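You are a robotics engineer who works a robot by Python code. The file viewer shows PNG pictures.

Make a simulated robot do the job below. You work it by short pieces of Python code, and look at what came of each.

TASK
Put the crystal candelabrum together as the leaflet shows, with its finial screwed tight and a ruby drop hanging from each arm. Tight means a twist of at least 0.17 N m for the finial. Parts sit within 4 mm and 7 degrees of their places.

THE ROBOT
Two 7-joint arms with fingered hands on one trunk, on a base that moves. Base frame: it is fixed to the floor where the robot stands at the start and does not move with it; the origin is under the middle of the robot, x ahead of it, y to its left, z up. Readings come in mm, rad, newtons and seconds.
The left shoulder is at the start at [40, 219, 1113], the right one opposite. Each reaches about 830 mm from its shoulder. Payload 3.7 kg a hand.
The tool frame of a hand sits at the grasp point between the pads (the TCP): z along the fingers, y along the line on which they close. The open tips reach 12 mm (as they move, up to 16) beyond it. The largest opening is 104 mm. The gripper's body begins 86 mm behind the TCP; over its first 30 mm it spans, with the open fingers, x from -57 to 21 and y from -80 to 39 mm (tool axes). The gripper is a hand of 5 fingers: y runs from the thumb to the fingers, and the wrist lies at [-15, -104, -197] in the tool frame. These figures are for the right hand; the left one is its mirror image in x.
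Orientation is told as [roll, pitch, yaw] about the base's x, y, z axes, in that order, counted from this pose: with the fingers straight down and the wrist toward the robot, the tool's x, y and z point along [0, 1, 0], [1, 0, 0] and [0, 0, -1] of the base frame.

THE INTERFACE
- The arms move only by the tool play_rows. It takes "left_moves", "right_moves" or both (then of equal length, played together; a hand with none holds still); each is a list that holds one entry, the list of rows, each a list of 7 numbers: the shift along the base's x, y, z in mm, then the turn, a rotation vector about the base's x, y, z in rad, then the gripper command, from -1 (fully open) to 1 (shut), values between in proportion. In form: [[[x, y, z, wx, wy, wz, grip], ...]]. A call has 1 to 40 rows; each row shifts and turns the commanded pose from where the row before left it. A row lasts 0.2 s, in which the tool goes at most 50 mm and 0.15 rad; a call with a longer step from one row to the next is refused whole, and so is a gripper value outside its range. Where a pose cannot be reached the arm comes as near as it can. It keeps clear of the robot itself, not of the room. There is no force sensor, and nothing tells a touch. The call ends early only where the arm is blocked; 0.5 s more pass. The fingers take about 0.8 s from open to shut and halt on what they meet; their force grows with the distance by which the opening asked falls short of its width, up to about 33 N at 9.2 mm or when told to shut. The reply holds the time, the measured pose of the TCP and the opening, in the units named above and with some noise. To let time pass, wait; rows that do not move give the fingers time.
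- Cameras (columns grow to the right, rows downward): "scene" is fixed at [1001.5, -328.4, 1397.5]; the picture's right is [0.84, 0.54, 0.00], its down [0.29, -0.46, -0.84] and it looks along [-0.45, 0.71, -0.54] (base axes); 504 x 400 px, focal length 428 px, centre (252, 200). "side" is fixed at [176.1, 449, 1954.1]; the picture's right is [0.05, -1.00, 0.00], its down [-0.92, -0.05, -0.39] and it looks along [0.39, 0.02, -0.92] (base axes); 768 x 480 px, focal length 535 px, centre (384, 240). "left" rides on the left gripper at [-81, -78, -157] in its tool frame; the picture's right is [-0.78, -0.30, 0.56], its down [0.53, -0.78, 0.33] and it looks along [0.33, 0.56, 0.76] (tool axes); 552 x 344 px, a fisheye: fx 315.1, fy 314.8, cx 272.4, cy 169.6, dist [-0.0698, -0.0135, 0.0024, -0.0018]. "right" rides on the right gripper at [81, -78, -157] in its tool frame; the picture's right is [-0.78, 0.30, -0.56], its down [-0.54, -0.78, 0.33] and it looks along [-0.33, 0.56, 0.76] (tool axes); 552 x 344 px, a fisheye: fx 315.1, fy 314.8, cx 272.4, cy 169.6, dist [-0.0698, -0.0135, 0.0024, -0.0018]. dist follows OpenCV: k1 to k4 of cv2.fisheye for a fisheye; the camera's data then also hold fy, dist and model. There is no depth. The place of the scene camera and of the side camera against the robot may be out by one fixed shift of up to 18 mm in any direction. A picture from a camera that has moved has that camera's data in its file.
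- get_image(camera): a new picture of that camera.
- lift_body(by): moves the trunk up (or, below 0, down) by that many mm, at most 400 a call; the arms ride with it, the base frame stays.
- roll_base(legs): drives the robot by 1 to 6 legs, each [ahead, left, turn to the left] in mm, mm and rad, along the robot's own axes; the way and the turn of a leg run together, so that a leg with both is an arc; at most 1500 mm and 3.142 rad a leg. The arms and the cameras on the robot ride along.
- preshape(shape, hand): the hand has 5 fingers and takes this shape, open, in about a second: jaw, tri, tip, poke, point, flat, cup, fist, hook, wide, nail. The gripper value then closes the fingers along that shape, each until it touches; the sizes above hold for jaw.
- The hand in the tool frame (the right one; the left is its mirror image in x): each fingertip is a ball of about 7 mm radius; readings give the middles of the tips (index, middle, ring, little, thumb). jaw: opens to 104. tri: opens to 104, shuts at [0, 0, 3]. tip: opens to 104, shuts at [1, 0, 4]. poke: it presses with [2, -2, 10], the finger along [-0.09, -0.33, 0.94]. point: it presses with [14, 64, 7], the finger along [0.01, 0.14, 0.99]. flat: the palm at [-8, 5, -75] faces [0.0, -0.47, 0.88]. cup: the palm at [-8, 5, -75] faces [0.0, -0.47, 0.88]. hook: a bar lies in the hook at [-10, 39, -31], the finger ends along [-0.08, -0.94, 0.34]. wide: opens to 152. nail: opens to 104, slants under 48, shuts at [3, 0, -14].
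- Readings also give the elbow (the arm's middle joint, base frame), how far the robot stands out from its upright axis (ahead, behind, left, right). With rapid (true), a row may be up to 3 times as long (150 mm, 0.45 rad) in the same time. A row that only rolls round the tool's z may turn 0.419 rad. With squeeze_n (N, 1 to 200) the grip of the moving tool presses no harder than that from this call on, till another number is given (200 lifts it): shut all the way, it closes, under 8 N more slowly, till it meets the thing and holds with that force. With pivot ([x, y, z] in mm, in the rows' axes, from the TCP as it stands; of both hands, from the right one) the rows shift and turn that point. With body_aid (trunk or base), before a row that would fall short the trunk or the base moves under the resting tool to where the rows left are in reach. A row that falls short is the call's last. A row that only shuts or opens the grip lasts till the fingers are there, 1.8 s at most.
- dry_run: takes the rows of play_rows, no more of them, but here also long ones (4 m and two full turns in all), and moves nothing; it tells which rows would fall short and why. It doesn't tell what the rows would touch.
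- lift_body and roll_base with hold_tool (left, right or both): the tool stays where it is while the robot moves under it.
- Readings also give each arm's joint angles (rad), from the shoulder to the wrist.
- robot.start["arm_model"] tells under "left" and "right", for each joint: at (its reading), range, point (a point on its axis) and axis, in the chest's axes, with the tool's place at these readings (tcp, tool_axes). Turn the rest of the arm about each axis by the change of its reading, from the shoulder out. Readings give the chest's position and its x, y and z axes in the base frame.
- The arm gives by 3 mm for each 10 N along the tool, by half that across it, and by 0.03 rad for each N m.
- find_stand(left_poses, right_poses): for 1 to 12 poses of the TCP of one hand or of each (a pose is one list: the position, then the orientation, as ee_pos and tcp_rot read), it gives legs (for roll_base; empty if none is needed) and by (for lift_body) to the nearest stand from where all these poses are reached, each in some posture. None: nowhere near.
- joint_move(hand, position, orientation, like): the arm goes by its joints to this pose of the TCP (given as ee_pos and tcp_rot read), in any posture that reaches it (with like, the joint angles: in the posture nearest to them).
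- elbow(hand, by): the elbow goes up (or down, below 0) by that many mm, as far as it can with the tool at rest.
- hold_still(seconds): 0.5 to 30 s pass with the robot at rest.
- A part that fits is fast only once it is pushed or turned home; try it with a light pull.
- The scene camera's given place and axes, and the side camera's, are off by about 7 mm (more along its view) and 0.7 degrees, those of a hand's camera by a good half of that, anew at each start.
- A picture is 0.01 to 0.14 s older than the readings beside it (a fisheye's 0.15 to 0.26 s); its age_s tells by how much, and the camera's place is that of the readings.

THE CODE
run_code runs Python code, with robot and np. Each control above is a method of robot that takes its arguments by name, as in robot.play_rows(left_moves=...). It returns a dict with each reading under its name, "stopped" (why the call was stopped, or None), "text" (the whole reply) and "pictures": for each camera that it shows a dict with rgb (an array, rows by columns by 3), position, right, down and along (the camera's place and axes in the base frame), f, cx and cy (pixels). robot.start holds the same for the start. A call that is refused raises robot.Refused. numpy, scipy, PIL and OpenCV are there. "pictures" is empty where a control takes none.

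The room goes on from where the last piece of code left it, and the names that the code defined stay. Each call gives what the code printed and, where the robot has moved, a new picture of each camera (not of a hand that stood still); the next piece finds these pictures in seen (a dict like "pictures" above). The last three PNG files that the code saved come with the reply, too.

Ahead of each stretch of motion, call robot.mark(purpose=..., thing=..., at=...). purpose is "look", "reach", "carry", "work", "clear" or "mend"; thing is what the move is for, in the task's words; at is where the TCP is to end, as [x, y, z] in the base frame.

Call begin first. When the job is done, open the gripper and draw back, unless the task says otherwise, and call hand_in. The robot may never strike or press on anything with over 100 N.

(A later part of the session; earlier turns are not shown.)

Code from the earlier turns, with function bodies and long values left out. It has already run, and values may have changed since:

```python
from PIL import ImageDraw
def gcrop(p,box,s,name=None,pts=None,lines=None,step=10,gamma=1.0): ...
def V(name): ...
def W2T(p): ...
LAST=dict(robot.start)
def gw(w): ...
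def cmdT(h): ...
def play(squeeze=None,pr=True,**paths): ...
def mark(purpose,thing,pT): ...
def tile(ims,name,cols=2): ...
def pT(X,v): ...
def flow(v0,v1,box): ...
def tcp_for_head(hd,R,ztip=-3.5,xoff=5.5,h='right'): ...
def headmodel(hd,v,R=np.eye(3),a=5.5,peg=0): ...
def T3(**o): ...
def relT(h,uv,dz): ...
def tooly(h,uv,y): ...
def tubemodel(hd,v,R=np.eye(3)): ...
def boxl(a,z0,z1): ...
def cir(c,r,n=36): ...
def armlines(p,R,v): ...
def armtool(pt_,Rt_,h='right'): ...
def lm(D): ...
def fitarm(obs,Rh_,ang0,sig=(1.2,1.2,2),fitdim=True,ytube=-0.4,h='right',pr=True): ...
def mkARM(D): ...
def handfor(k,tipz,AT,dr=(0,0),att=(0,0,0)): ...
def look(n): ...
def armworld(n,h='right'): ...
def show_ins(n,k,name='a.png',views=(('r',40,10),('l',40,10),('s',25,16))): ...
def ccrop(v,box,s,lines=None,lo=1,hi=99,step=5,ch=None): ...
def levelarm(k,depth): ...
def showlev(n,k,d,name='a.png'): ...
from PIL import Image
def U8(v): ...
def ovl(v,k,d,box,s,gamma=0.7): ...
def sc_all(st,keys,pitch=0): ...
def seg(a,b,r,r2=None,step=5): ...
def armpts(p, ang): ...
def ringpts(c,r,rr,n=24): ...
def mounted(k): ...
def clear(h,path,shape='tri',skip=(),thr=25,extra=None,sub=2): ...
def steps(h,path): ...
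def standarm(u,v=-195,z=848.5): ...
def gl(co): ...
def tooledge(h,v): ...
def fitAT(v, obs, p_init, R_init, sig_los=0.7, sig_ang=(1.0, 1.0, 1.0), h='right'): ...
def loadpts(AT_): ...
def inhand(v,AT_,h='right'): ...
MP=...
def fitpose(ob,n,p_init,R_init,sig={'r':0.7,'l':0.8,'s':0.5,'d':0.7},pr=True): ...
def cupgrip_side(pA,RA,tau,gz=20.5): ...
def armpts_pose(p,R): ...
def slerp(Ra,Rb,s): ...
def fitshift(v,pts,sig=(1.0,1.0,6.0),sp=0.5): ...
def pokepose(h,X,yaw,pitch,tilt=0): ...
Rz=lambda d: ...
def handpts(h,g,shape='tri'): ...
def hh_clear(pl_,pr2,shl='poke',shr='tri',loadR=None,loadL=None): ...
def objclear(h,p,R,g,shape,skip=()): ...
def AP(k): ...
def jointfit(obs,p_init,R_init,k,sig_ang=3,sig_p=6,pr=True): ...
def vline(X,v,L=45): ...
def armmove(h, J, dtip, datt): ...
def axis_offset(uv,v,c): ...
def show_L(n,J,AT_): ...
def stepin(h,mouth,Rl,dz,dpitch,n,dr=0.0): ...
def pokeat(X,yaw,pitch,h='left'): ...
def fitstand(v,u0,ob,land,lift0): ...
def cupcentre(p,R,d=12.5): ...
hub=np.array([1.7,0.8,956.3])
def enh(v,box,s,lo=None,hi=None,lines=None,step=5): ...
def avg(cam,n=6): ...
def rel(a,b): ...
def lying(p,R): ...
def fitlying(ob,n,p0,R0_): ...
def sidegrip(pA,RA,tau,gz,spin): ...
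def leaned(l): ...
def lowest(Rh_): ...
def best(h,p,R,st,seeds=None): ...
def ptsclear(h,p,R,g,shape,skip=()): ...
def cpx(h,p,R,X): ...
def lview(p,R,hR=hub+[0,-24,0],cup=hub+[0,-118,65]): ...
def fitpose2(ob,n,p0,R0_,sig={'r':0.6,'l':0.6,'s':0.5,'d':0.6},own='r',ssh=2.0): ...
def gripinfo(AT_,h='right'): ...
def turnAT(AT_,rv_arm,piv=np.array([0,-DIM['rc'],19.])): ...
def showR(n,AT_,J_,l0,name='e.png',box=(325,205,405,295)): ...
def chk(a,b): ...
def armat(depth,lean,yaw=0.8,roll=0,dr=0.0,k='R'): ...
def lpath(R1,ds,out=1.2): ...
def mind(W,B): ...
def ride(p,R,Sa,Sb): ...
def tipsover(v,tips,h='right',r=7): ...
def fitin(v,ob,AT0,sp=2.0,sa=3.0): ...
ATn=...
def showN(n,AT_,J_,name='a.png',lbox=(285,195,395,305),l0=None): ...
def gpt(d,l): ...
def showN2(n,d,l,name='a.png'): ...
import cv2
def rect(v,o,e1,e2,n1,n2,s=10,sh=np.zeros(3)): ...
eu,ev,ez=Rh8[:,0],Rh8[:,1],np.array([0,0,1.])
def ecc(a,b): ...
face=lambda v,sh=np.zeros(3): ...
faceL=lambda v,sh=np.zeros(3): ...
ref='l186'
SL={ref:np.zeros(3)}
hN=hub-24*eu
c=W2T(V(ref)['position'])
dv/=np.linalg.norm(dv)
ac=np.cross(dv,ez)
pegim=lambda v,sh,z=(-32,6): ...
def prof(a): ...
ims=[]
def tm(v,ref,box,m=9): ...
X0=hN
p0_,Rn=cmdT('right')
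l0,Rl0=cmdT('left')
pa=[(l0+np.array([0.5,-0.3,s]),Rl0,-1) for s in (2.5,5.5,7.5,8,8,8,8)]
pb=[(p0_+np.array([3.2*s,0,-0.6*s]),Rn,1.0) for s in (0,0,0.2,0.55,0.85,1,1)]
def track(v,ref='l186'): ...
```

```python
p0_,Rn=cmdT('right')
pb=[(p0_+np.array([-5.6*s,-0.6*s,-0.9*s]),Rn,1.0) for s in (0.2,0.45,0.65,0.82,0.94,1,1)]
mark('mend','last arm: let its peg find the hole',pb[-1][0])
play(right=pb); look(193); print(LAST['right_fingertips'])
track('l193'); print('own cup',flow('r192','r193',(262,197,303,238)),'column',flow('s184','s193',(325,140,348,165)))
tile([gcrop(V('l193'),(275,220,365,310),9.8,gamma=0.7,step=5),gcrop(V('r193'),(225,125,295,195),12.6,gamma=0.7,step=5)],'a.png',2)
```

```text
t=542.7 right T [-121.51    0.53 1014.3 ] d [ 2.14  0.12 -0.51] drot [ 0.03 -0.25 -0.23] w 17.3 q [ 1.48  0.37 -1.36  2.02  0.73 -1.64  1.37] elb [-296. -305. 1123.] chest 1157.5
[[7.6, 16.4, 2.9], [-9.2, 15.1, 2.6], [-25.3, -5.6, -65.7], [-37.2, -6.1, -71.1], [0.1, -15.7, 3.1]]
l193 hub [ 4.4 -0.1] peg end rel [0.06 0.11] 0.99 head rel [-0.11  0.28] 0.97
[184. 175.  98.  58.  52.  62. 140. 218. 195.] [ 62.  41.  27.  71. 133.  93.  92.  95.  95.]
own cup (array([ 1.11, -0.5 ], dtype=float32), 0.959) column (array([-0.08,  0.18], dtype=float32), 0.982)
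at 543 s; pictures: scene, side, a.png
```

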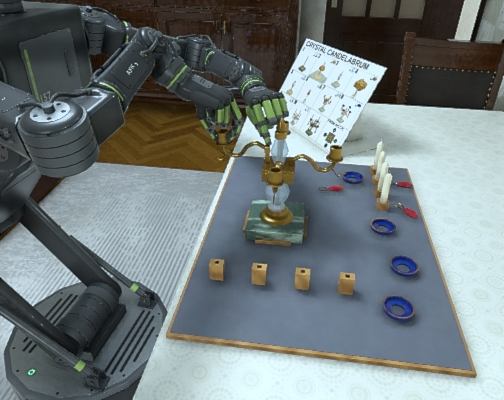

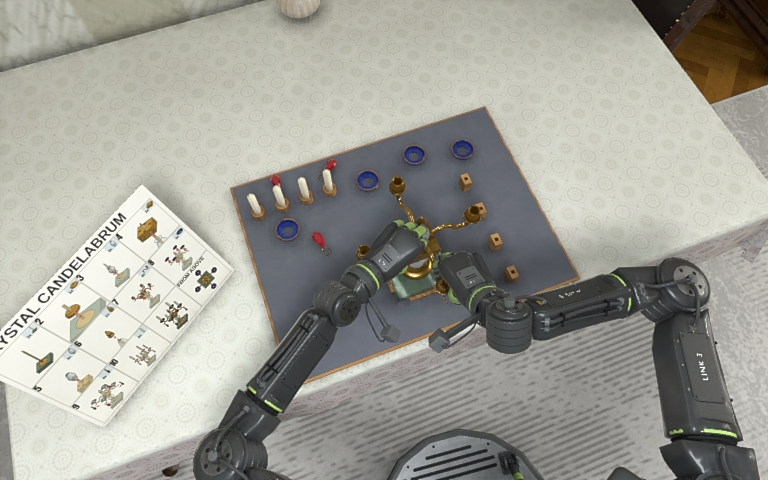

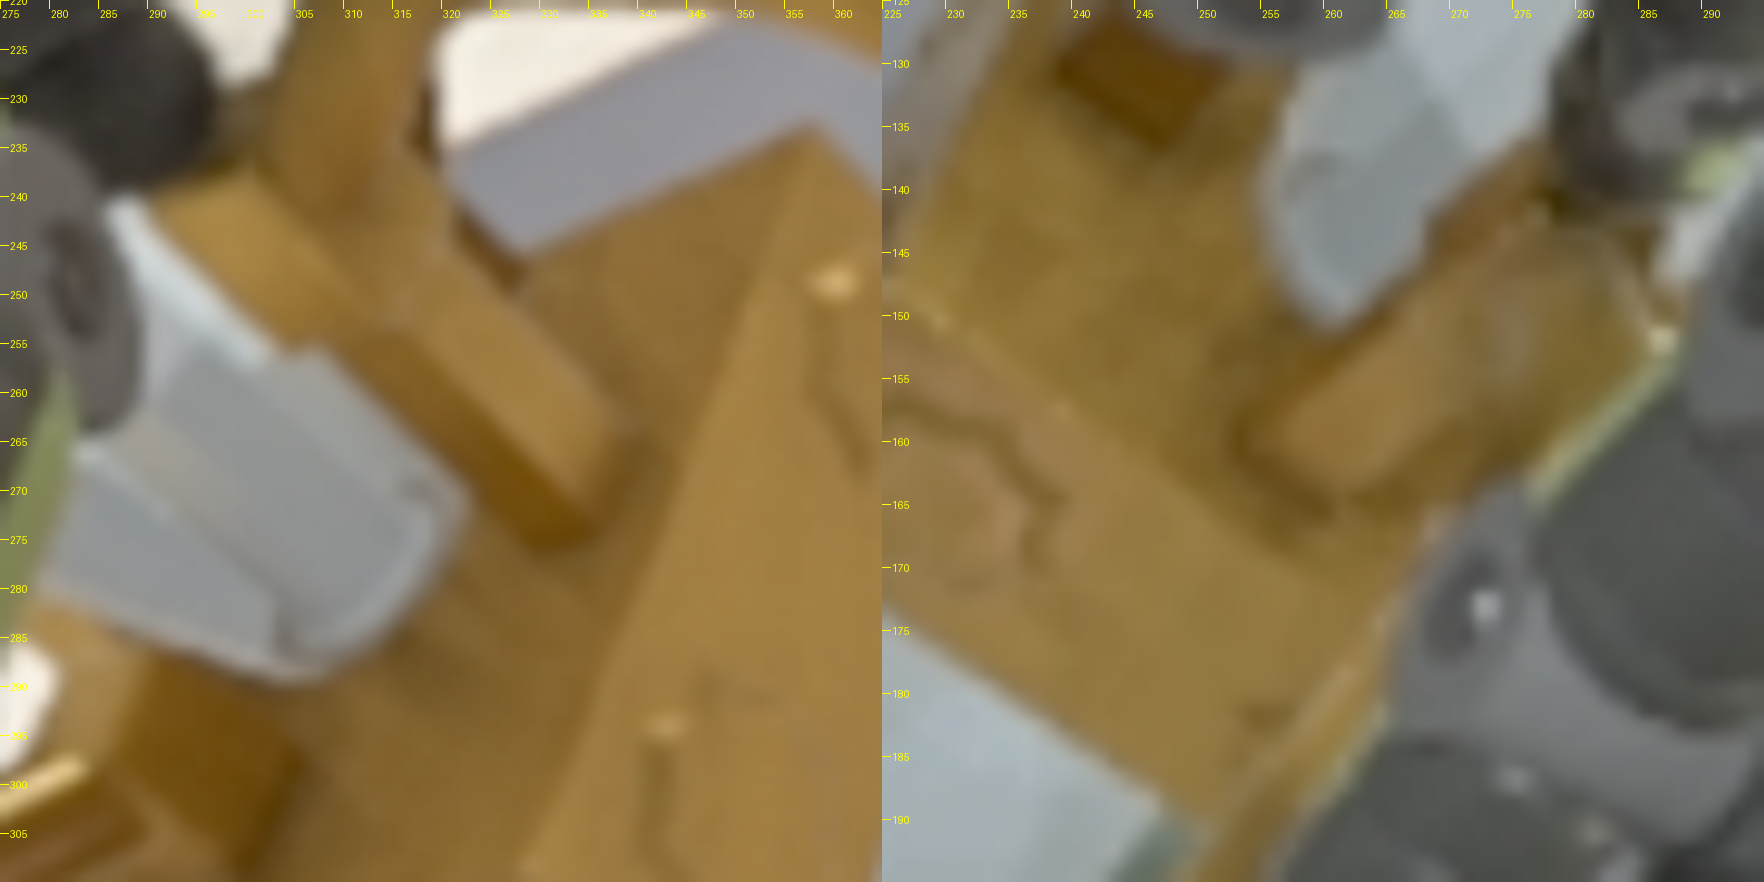

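```python
def pegtilt(v,sh=np.zeros(3),hN=hub-24*eu,z=(-42,6)):
    c=W2T(V(v)['position']); dv=(hN-c); dv[2]=0; dv/=np.linalg.norm(dv); ac=np.cross(dv,ez)
    a=rect(v,hN,ac,-ez,(-12,12),z,s=12,sh=sh); lo,hi=np.percentile(a,1),np.percentile(a,90)
    im=Image.fromarray((np.clip((a-lo)/(hi-lo+30),0,1)*255).astype(np.uint8)).resize((24*24,a.shape[0]*1)); d=ImageDraw.Draw(im)
    for x in range(-10,11,2): d.line([((x+12)*24,0),((x+12)*24,12)],fill=(0,255,0)); d.line([((x+12)*24,im.height-12),((x+12)*24,im.height)],fill=(0,255,0)); d.text(((x+12)*24+2,12),str(x),fill=(0,255,0))
    d.text((5,30),v+str(ac.round(2)),fill=(255,0,0))
    return im
tile([pegtilt(v) for v in ('l185','l187','l190','l193')]+[pegtilt(v) for v in ('r184','r187','r190','r193')],'a.png',4)
```

```text
at 543 s; pictures: none, as the robot has not moved
```

View /workdir/runs/start0/a.png

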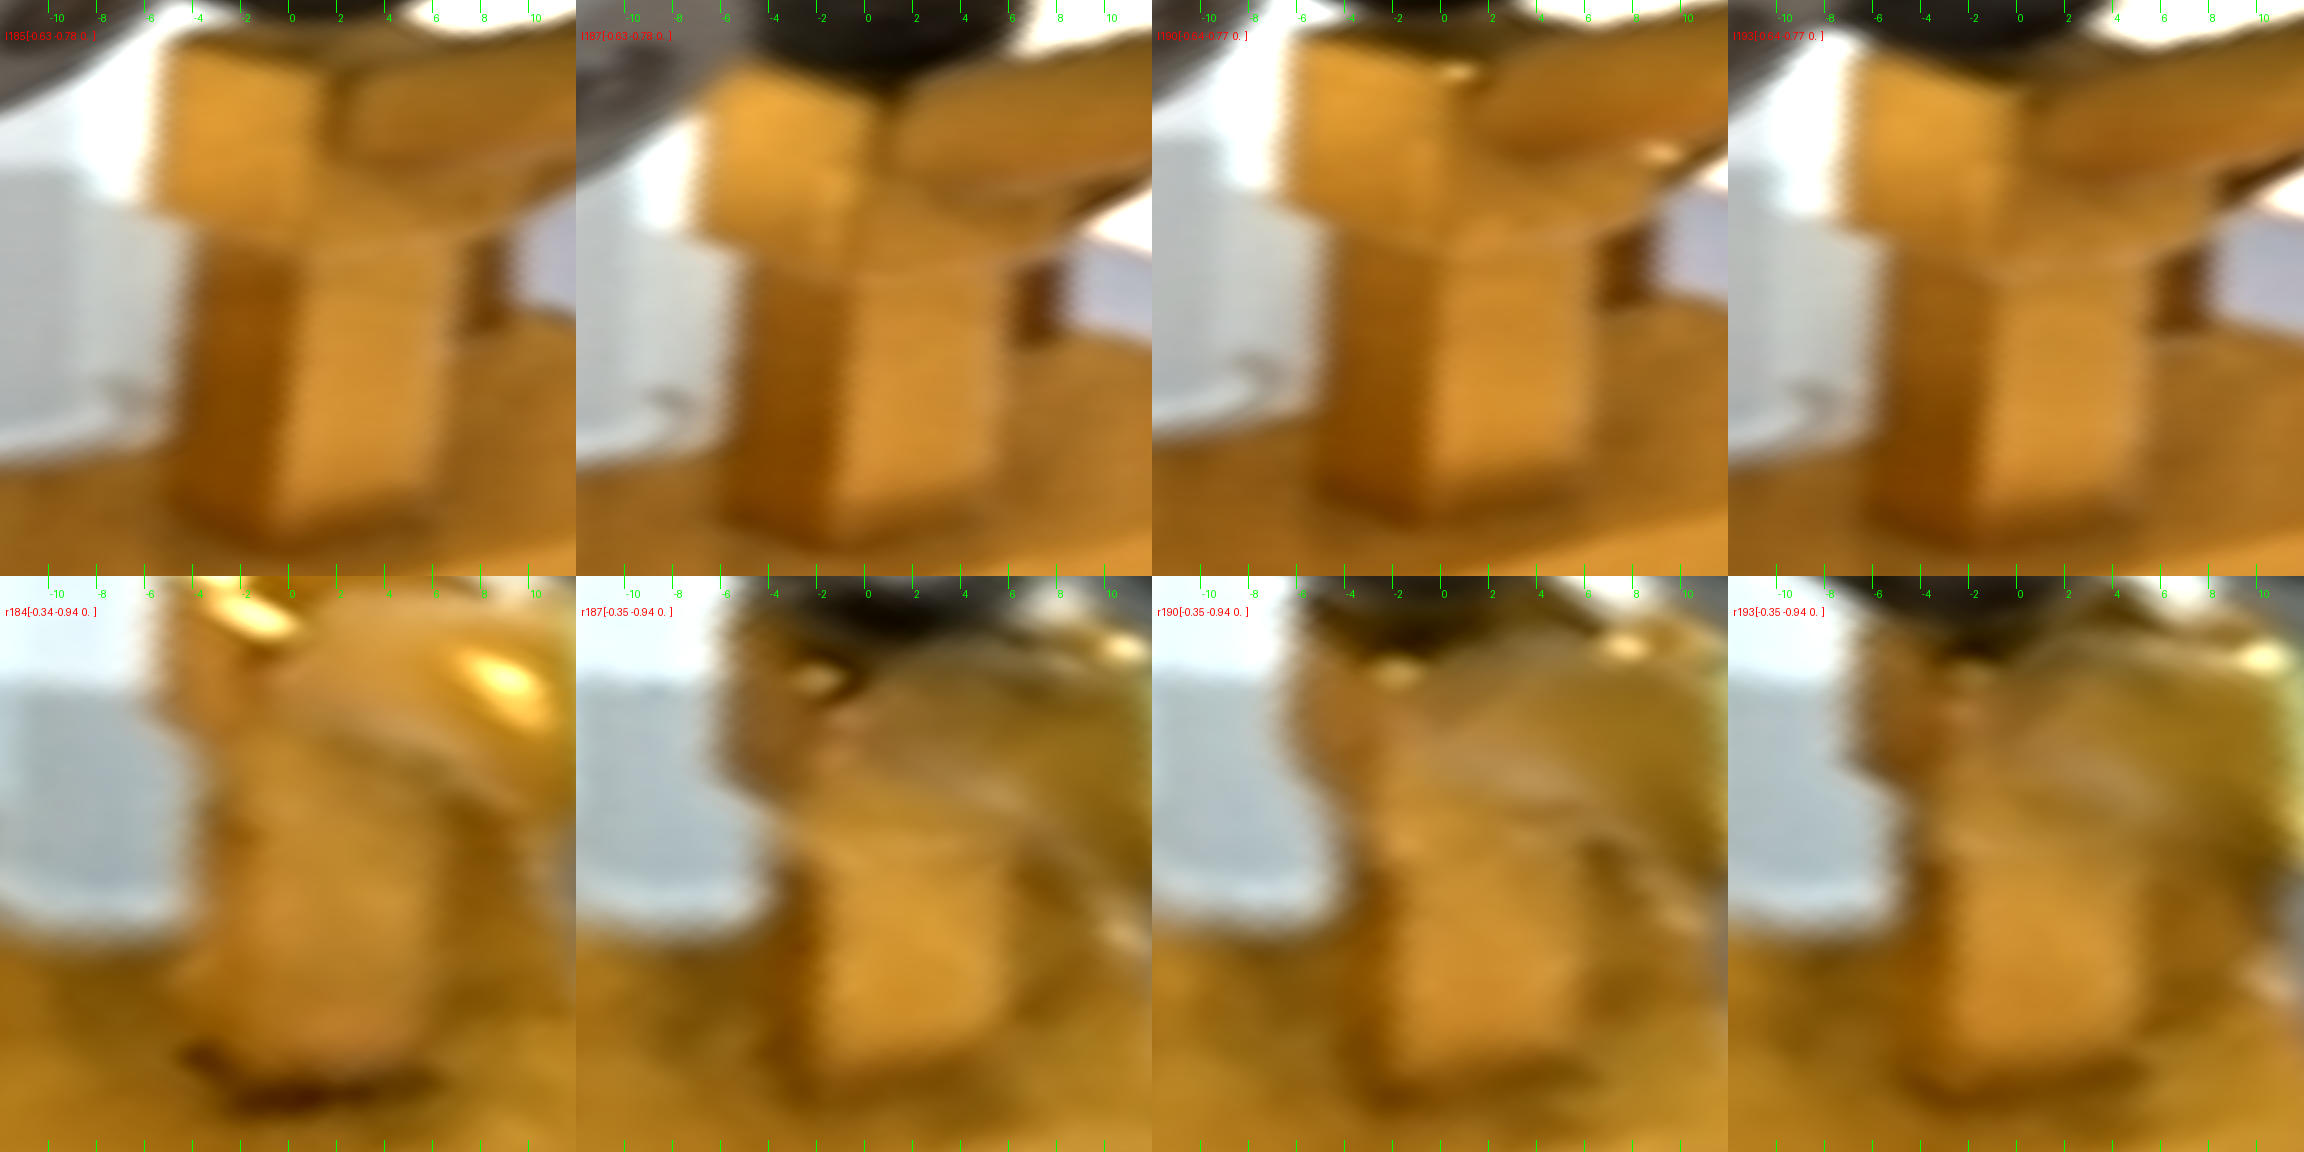

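```python
ims=[pegtilt('l182',hN=hub+[-33,3,13.3]),pegtilt('l183',hN=hub+[-24.6,-5.8,7]),pegtilt('l184',hN=hub+[-25,0.9,3.2]),pegtilt('r181',hN=inhand('r181',ATn)[0]+inhand('r181',ATn)[1]@MP['tip'])]
ims+=[pegtilt(v,hN=hub+[0,24,0]) for v in ('l113','l114','l115')]+[pegtilt('l161',hN=hub+[0,-24,0])]
ims+=[pegtilt(v,hN=hub+[0,-24,0]) for v in ('l158','l159','l160','l163')]
tile(ims,'b.png',4)
```

```text
at 543 s; pictures: none, as the robot has not moved
```

View /workdir/runs/start0/b.png

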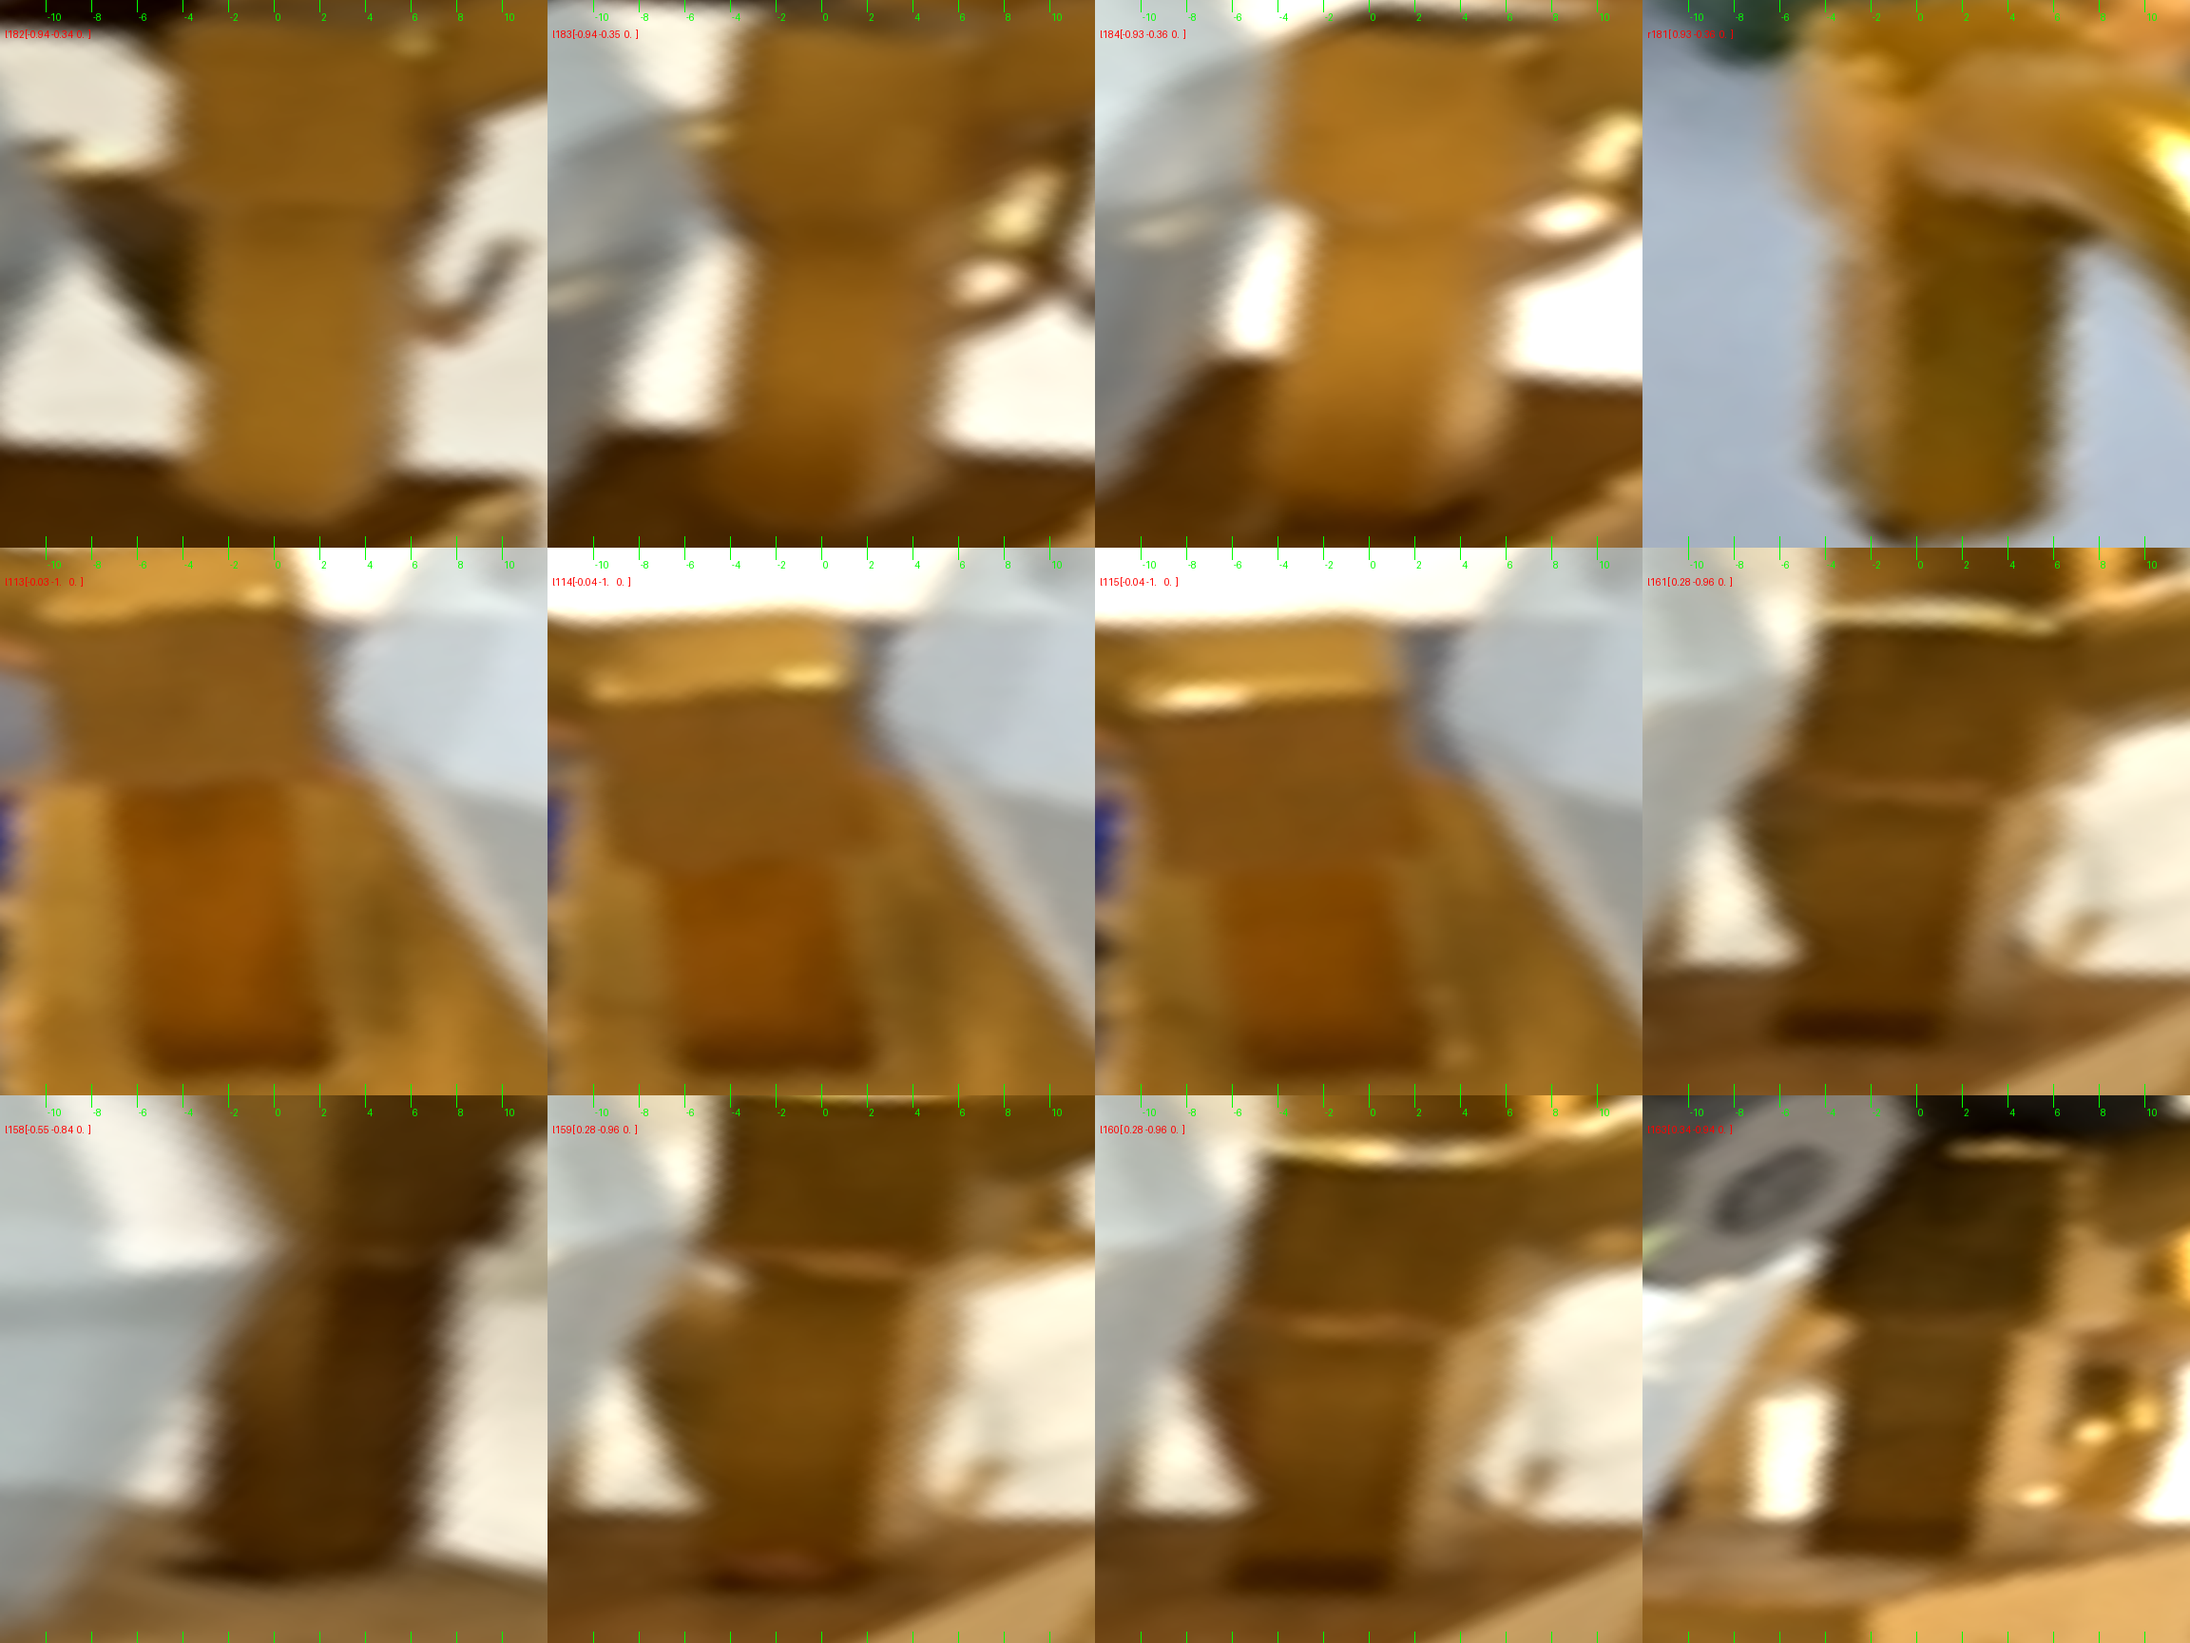

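```python
p0_,Rn=cmdT('right'); l0,Rl0=cmdT('left'); print(p0_,l0)
seq=[(1.2,0,1.0),(2.4,0,3.0),(2.8,0.3,5.2),(2.9,1.3,7.2),(3.0,2.5,8.8),(3.1,3.3,9.8),(3.1,3.3,9.8)]
pb=[(p0_+np.array([du,0,-dz]),Rn,1.0) for du,dz,s in seq]
pa=[(l0+np.array([-0.12*s,0.05*s,-s]),Rl0,-1) for du,dz,s in seq]
mark('work','last arm: press it home',pa[-1][0])
play(left=pa,right=pb); look(194); print(LAST['right_fingertips'],LAST['left_fingertips'][0])
track('l194'); print('own cup',flow('r193','r194',(262,197,303,238)))
tile([gcrop(V('l194'),(275,220,365,310),6.4,gamma=0.7,step=5),pegtilt('l193'),pegtilt('l194'),gcrop(V('s194'),(250,135,290,175),14.4,gamma=0.7,step=5)],'a.png',2)
```

```text
[-123.65    0.41 1014.81] [ -24.8     6.52 1006.46]
t=544.6 left T [-24.6    6.32 996.  ] d [ 1.38 -0.69 -0.66] drot [-0.31 -0.05  0.09] w 0.0 q [ 1.13  0.74 -1.23  1.67  1.89 -0.27 -0.78] elb [-285.  436. 1055.] chest 1157.5
t=544.6 right T [-121.87    0.7  1012.8 ] d [-1.33  0.28  1.29] drot [-0.03 -0.14 -0.13] w 14.0 q [ 1.47  0.38 -1.37  2.02  0.73 -1.63  1.37] elb [-295. -303. 1126.] chest 1157.5
[[9.4, 13.4, 3.5], [-7.9, 12.0, 2.2], [-24.9, -3.9, -65.5], [-37.2, -6.1, -71.1], [0.1, -11.0, 0.8]] [-1.9, 0.6, 2.7]
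l194 hub [-4.6 -7.3] peg end rel [-0.22 -1.06] 0.96 head rel [4.94 4.78] 0.95
[194. 178.  76.  45.  42.  44.  60. 150. 222.] [106. 113. 115.  83.  69.  59.  44. 103.  78.]
own cup (array([-2.68,  0.27], dtype=float32), 0.808)
at 545 s; pictures: scene, right, left, side, a.png
```

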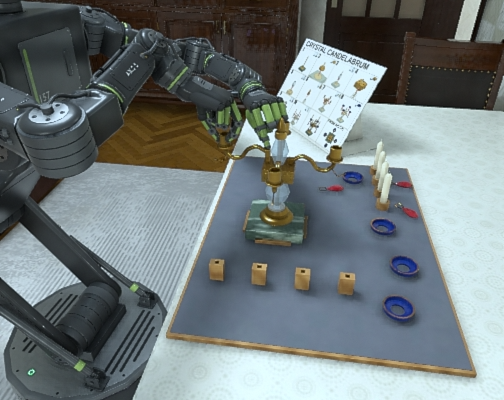

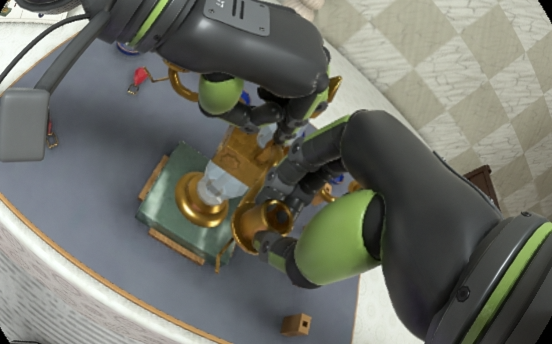

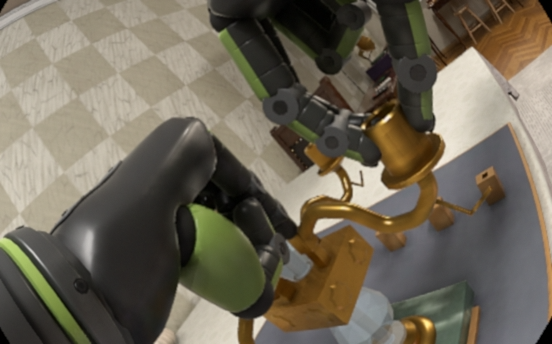

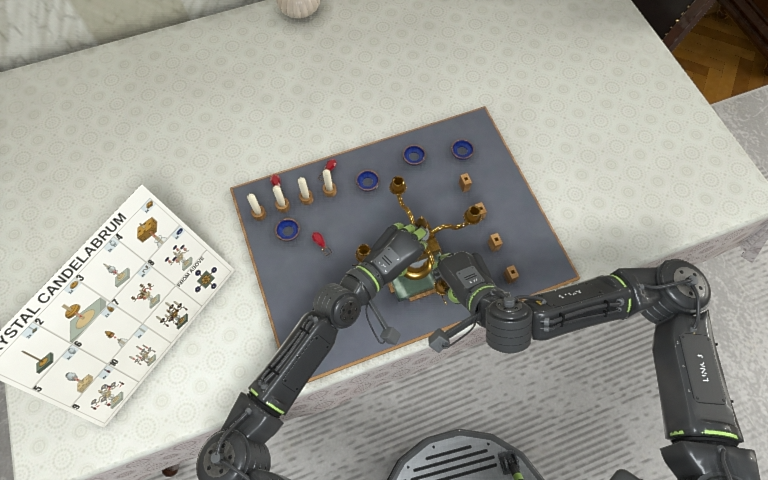

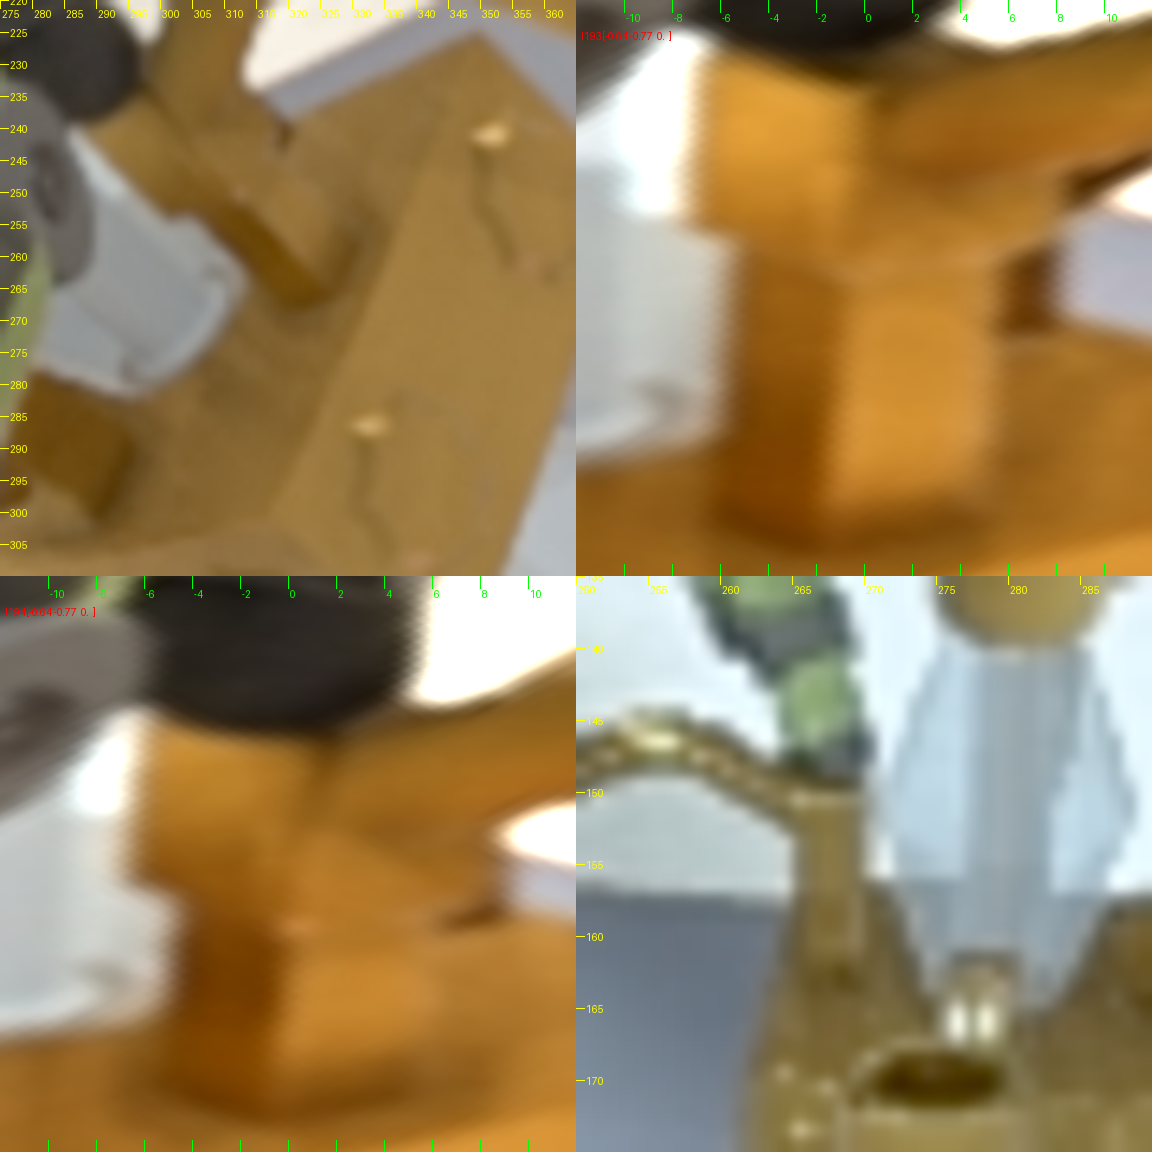

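```python
p0_,Rn=cmdT('right'); l0,Rl0=cmdT('left'); g=gw(46)
pb=[(p0_+np.array(d,float),Rn,gg) for d,gg in [((0,0,0),gw(30)),((0,0,0),g),((0,0,2),g),((-0.5,0,8),g),((-2,0,18),g),((-4,0,29),g),((-6,0,38),g),((-7,0,42),g),((-7,0,42),g)]]
pa=[(l0+np.array([-0.05*s,0.1*s,-s]),Rl0,-1) for s in (0,0.5,1.5,3,4.5,5.5,6,6,6)]
print(hh_clear(pa,pb))
mark('work','last arm: press it home',pa[-1][0])
play(left=pa,right=pb); look(195); print(LAST['left_fingertips'][0])
for nm,b in (('F',(388,175,407,197)),('L',(355,242,374,264)),('R',(464,204,486,224))): print(nm,flow('d181','d194',b),flow('d181','d195',b))
tile([gcrop(V('l195'),(275,210,365,300),6.4,gamma=0.7,step=5),pegtilt('l194'),pegtilt('l195'),gcrop(V('s195'),(250,135,290,175),14.4,gamma=0.7,step=5)],'a.png',2)
```

```text
(18.8, 'palm', 'index', 4)
t=547.5 left T [-24.04   6.83 990.4 ] d [ 2.24 -0.78 -0.26] drot [-0.22  0.02  0.05] w 0.0 q [ 1.1   0.74 -1.21  1.66  1.9  -0.27 -0.82] elb [-288.  434. 1046.] chest 1159.3
t=547.5 right T [-128.55   -0.2  1052.8 ] d [-1.01 -0.62 -0.71] drot [-0.03 -0.14 -0.01] w 45.9 q [ 1.55  0.37 -1.31  2.02  0.83 -1.69  1.35] elb [-299. -303. 1149.] chest 1159.3
[-1.9, 0.6, 2.7]
F (array([ 0.87, -0.22], dtype=float32), 0.835) (array([ 0.65, -0.21], dtype=float32), 0.914)
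L (array([-0.39, -0.71], dtype=float32), 0.646) (array([-0.15, -0.18], dtype=float32), 0.678)
R (array([0.17, 0.62], dtype=float32), 0.908) (array([0.16, 0.41], dtype=float32), 0.858)
at 548 s; pictures: scene, right, left, side, a.png
```

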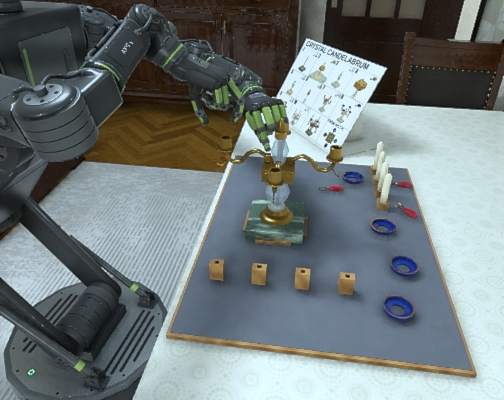

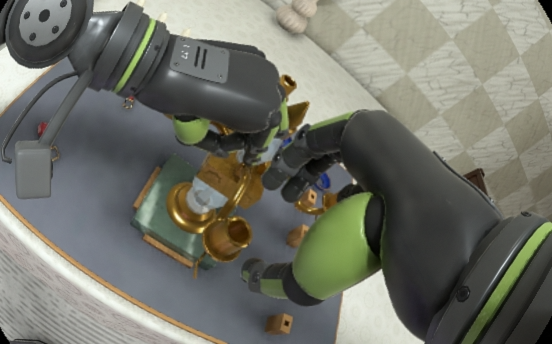

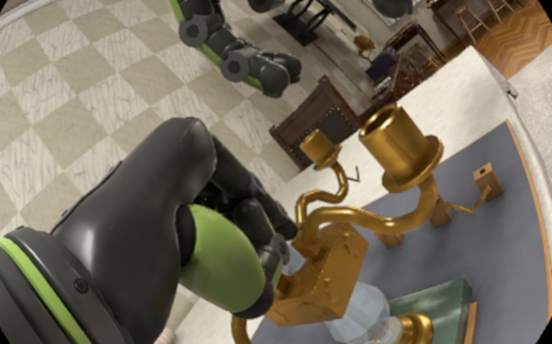

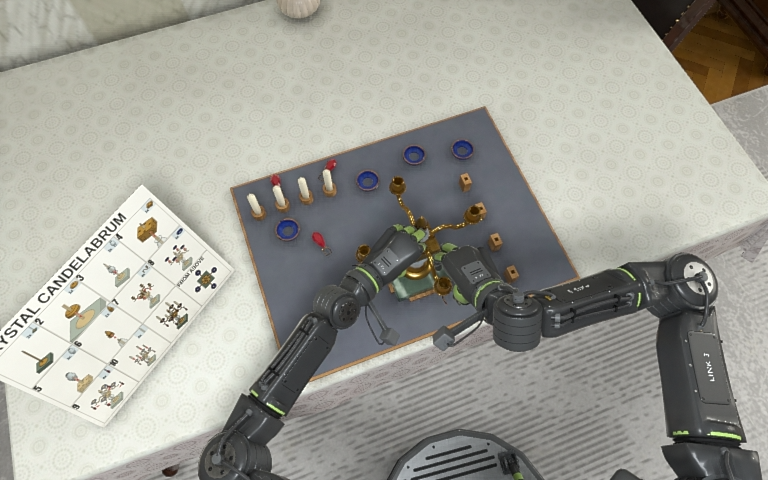

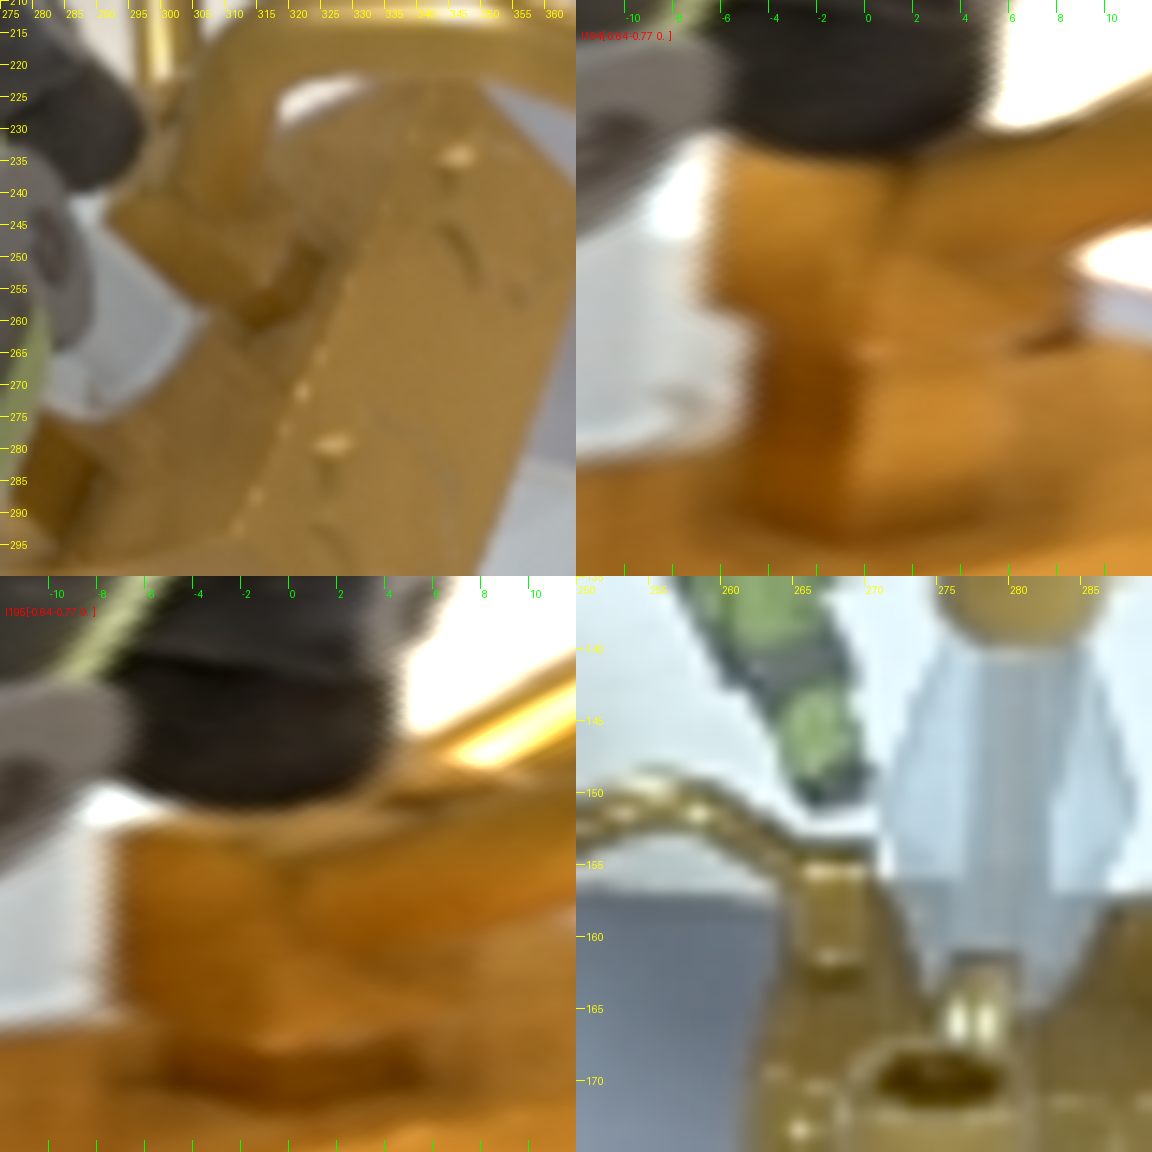

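```python
l0,Rl0=cmdT('left')
pa=[(l0+np.array([-0.03*s,0,-s]),Rl0,-1) for s in (2,5,8,10.5,12.3,13.2,13.2)]
mark('work','last arm: press it home',pa[-1][0])
play(left=pa); look(196); print(LAST['left_fingertips'][0])
tile([gcrop(V('l196'),(270,200,360,290),6.4,gamma=0.7,step=5),pegtilt('l195'),pegtilt('l196'),gcrop(V('s196'),(250,135,300,175),11.5,gamma=0.7,step=5)],'a.png',2)
```

```text
t=549.7 left T [-25.81   8.96 980.5 ] d [0.86 1.35 3.04] drot [-0.46 -0.18  0.11] w 0.0 q [ 1.06  0.73 -1.19  1.65  1.91 -0.27 -0.86] elb [-294.  437. 1041.] chest 1159.4
[-1.9, 0.8, 2.3]
at 550 s; pictures: scene, left, side, a.png
```

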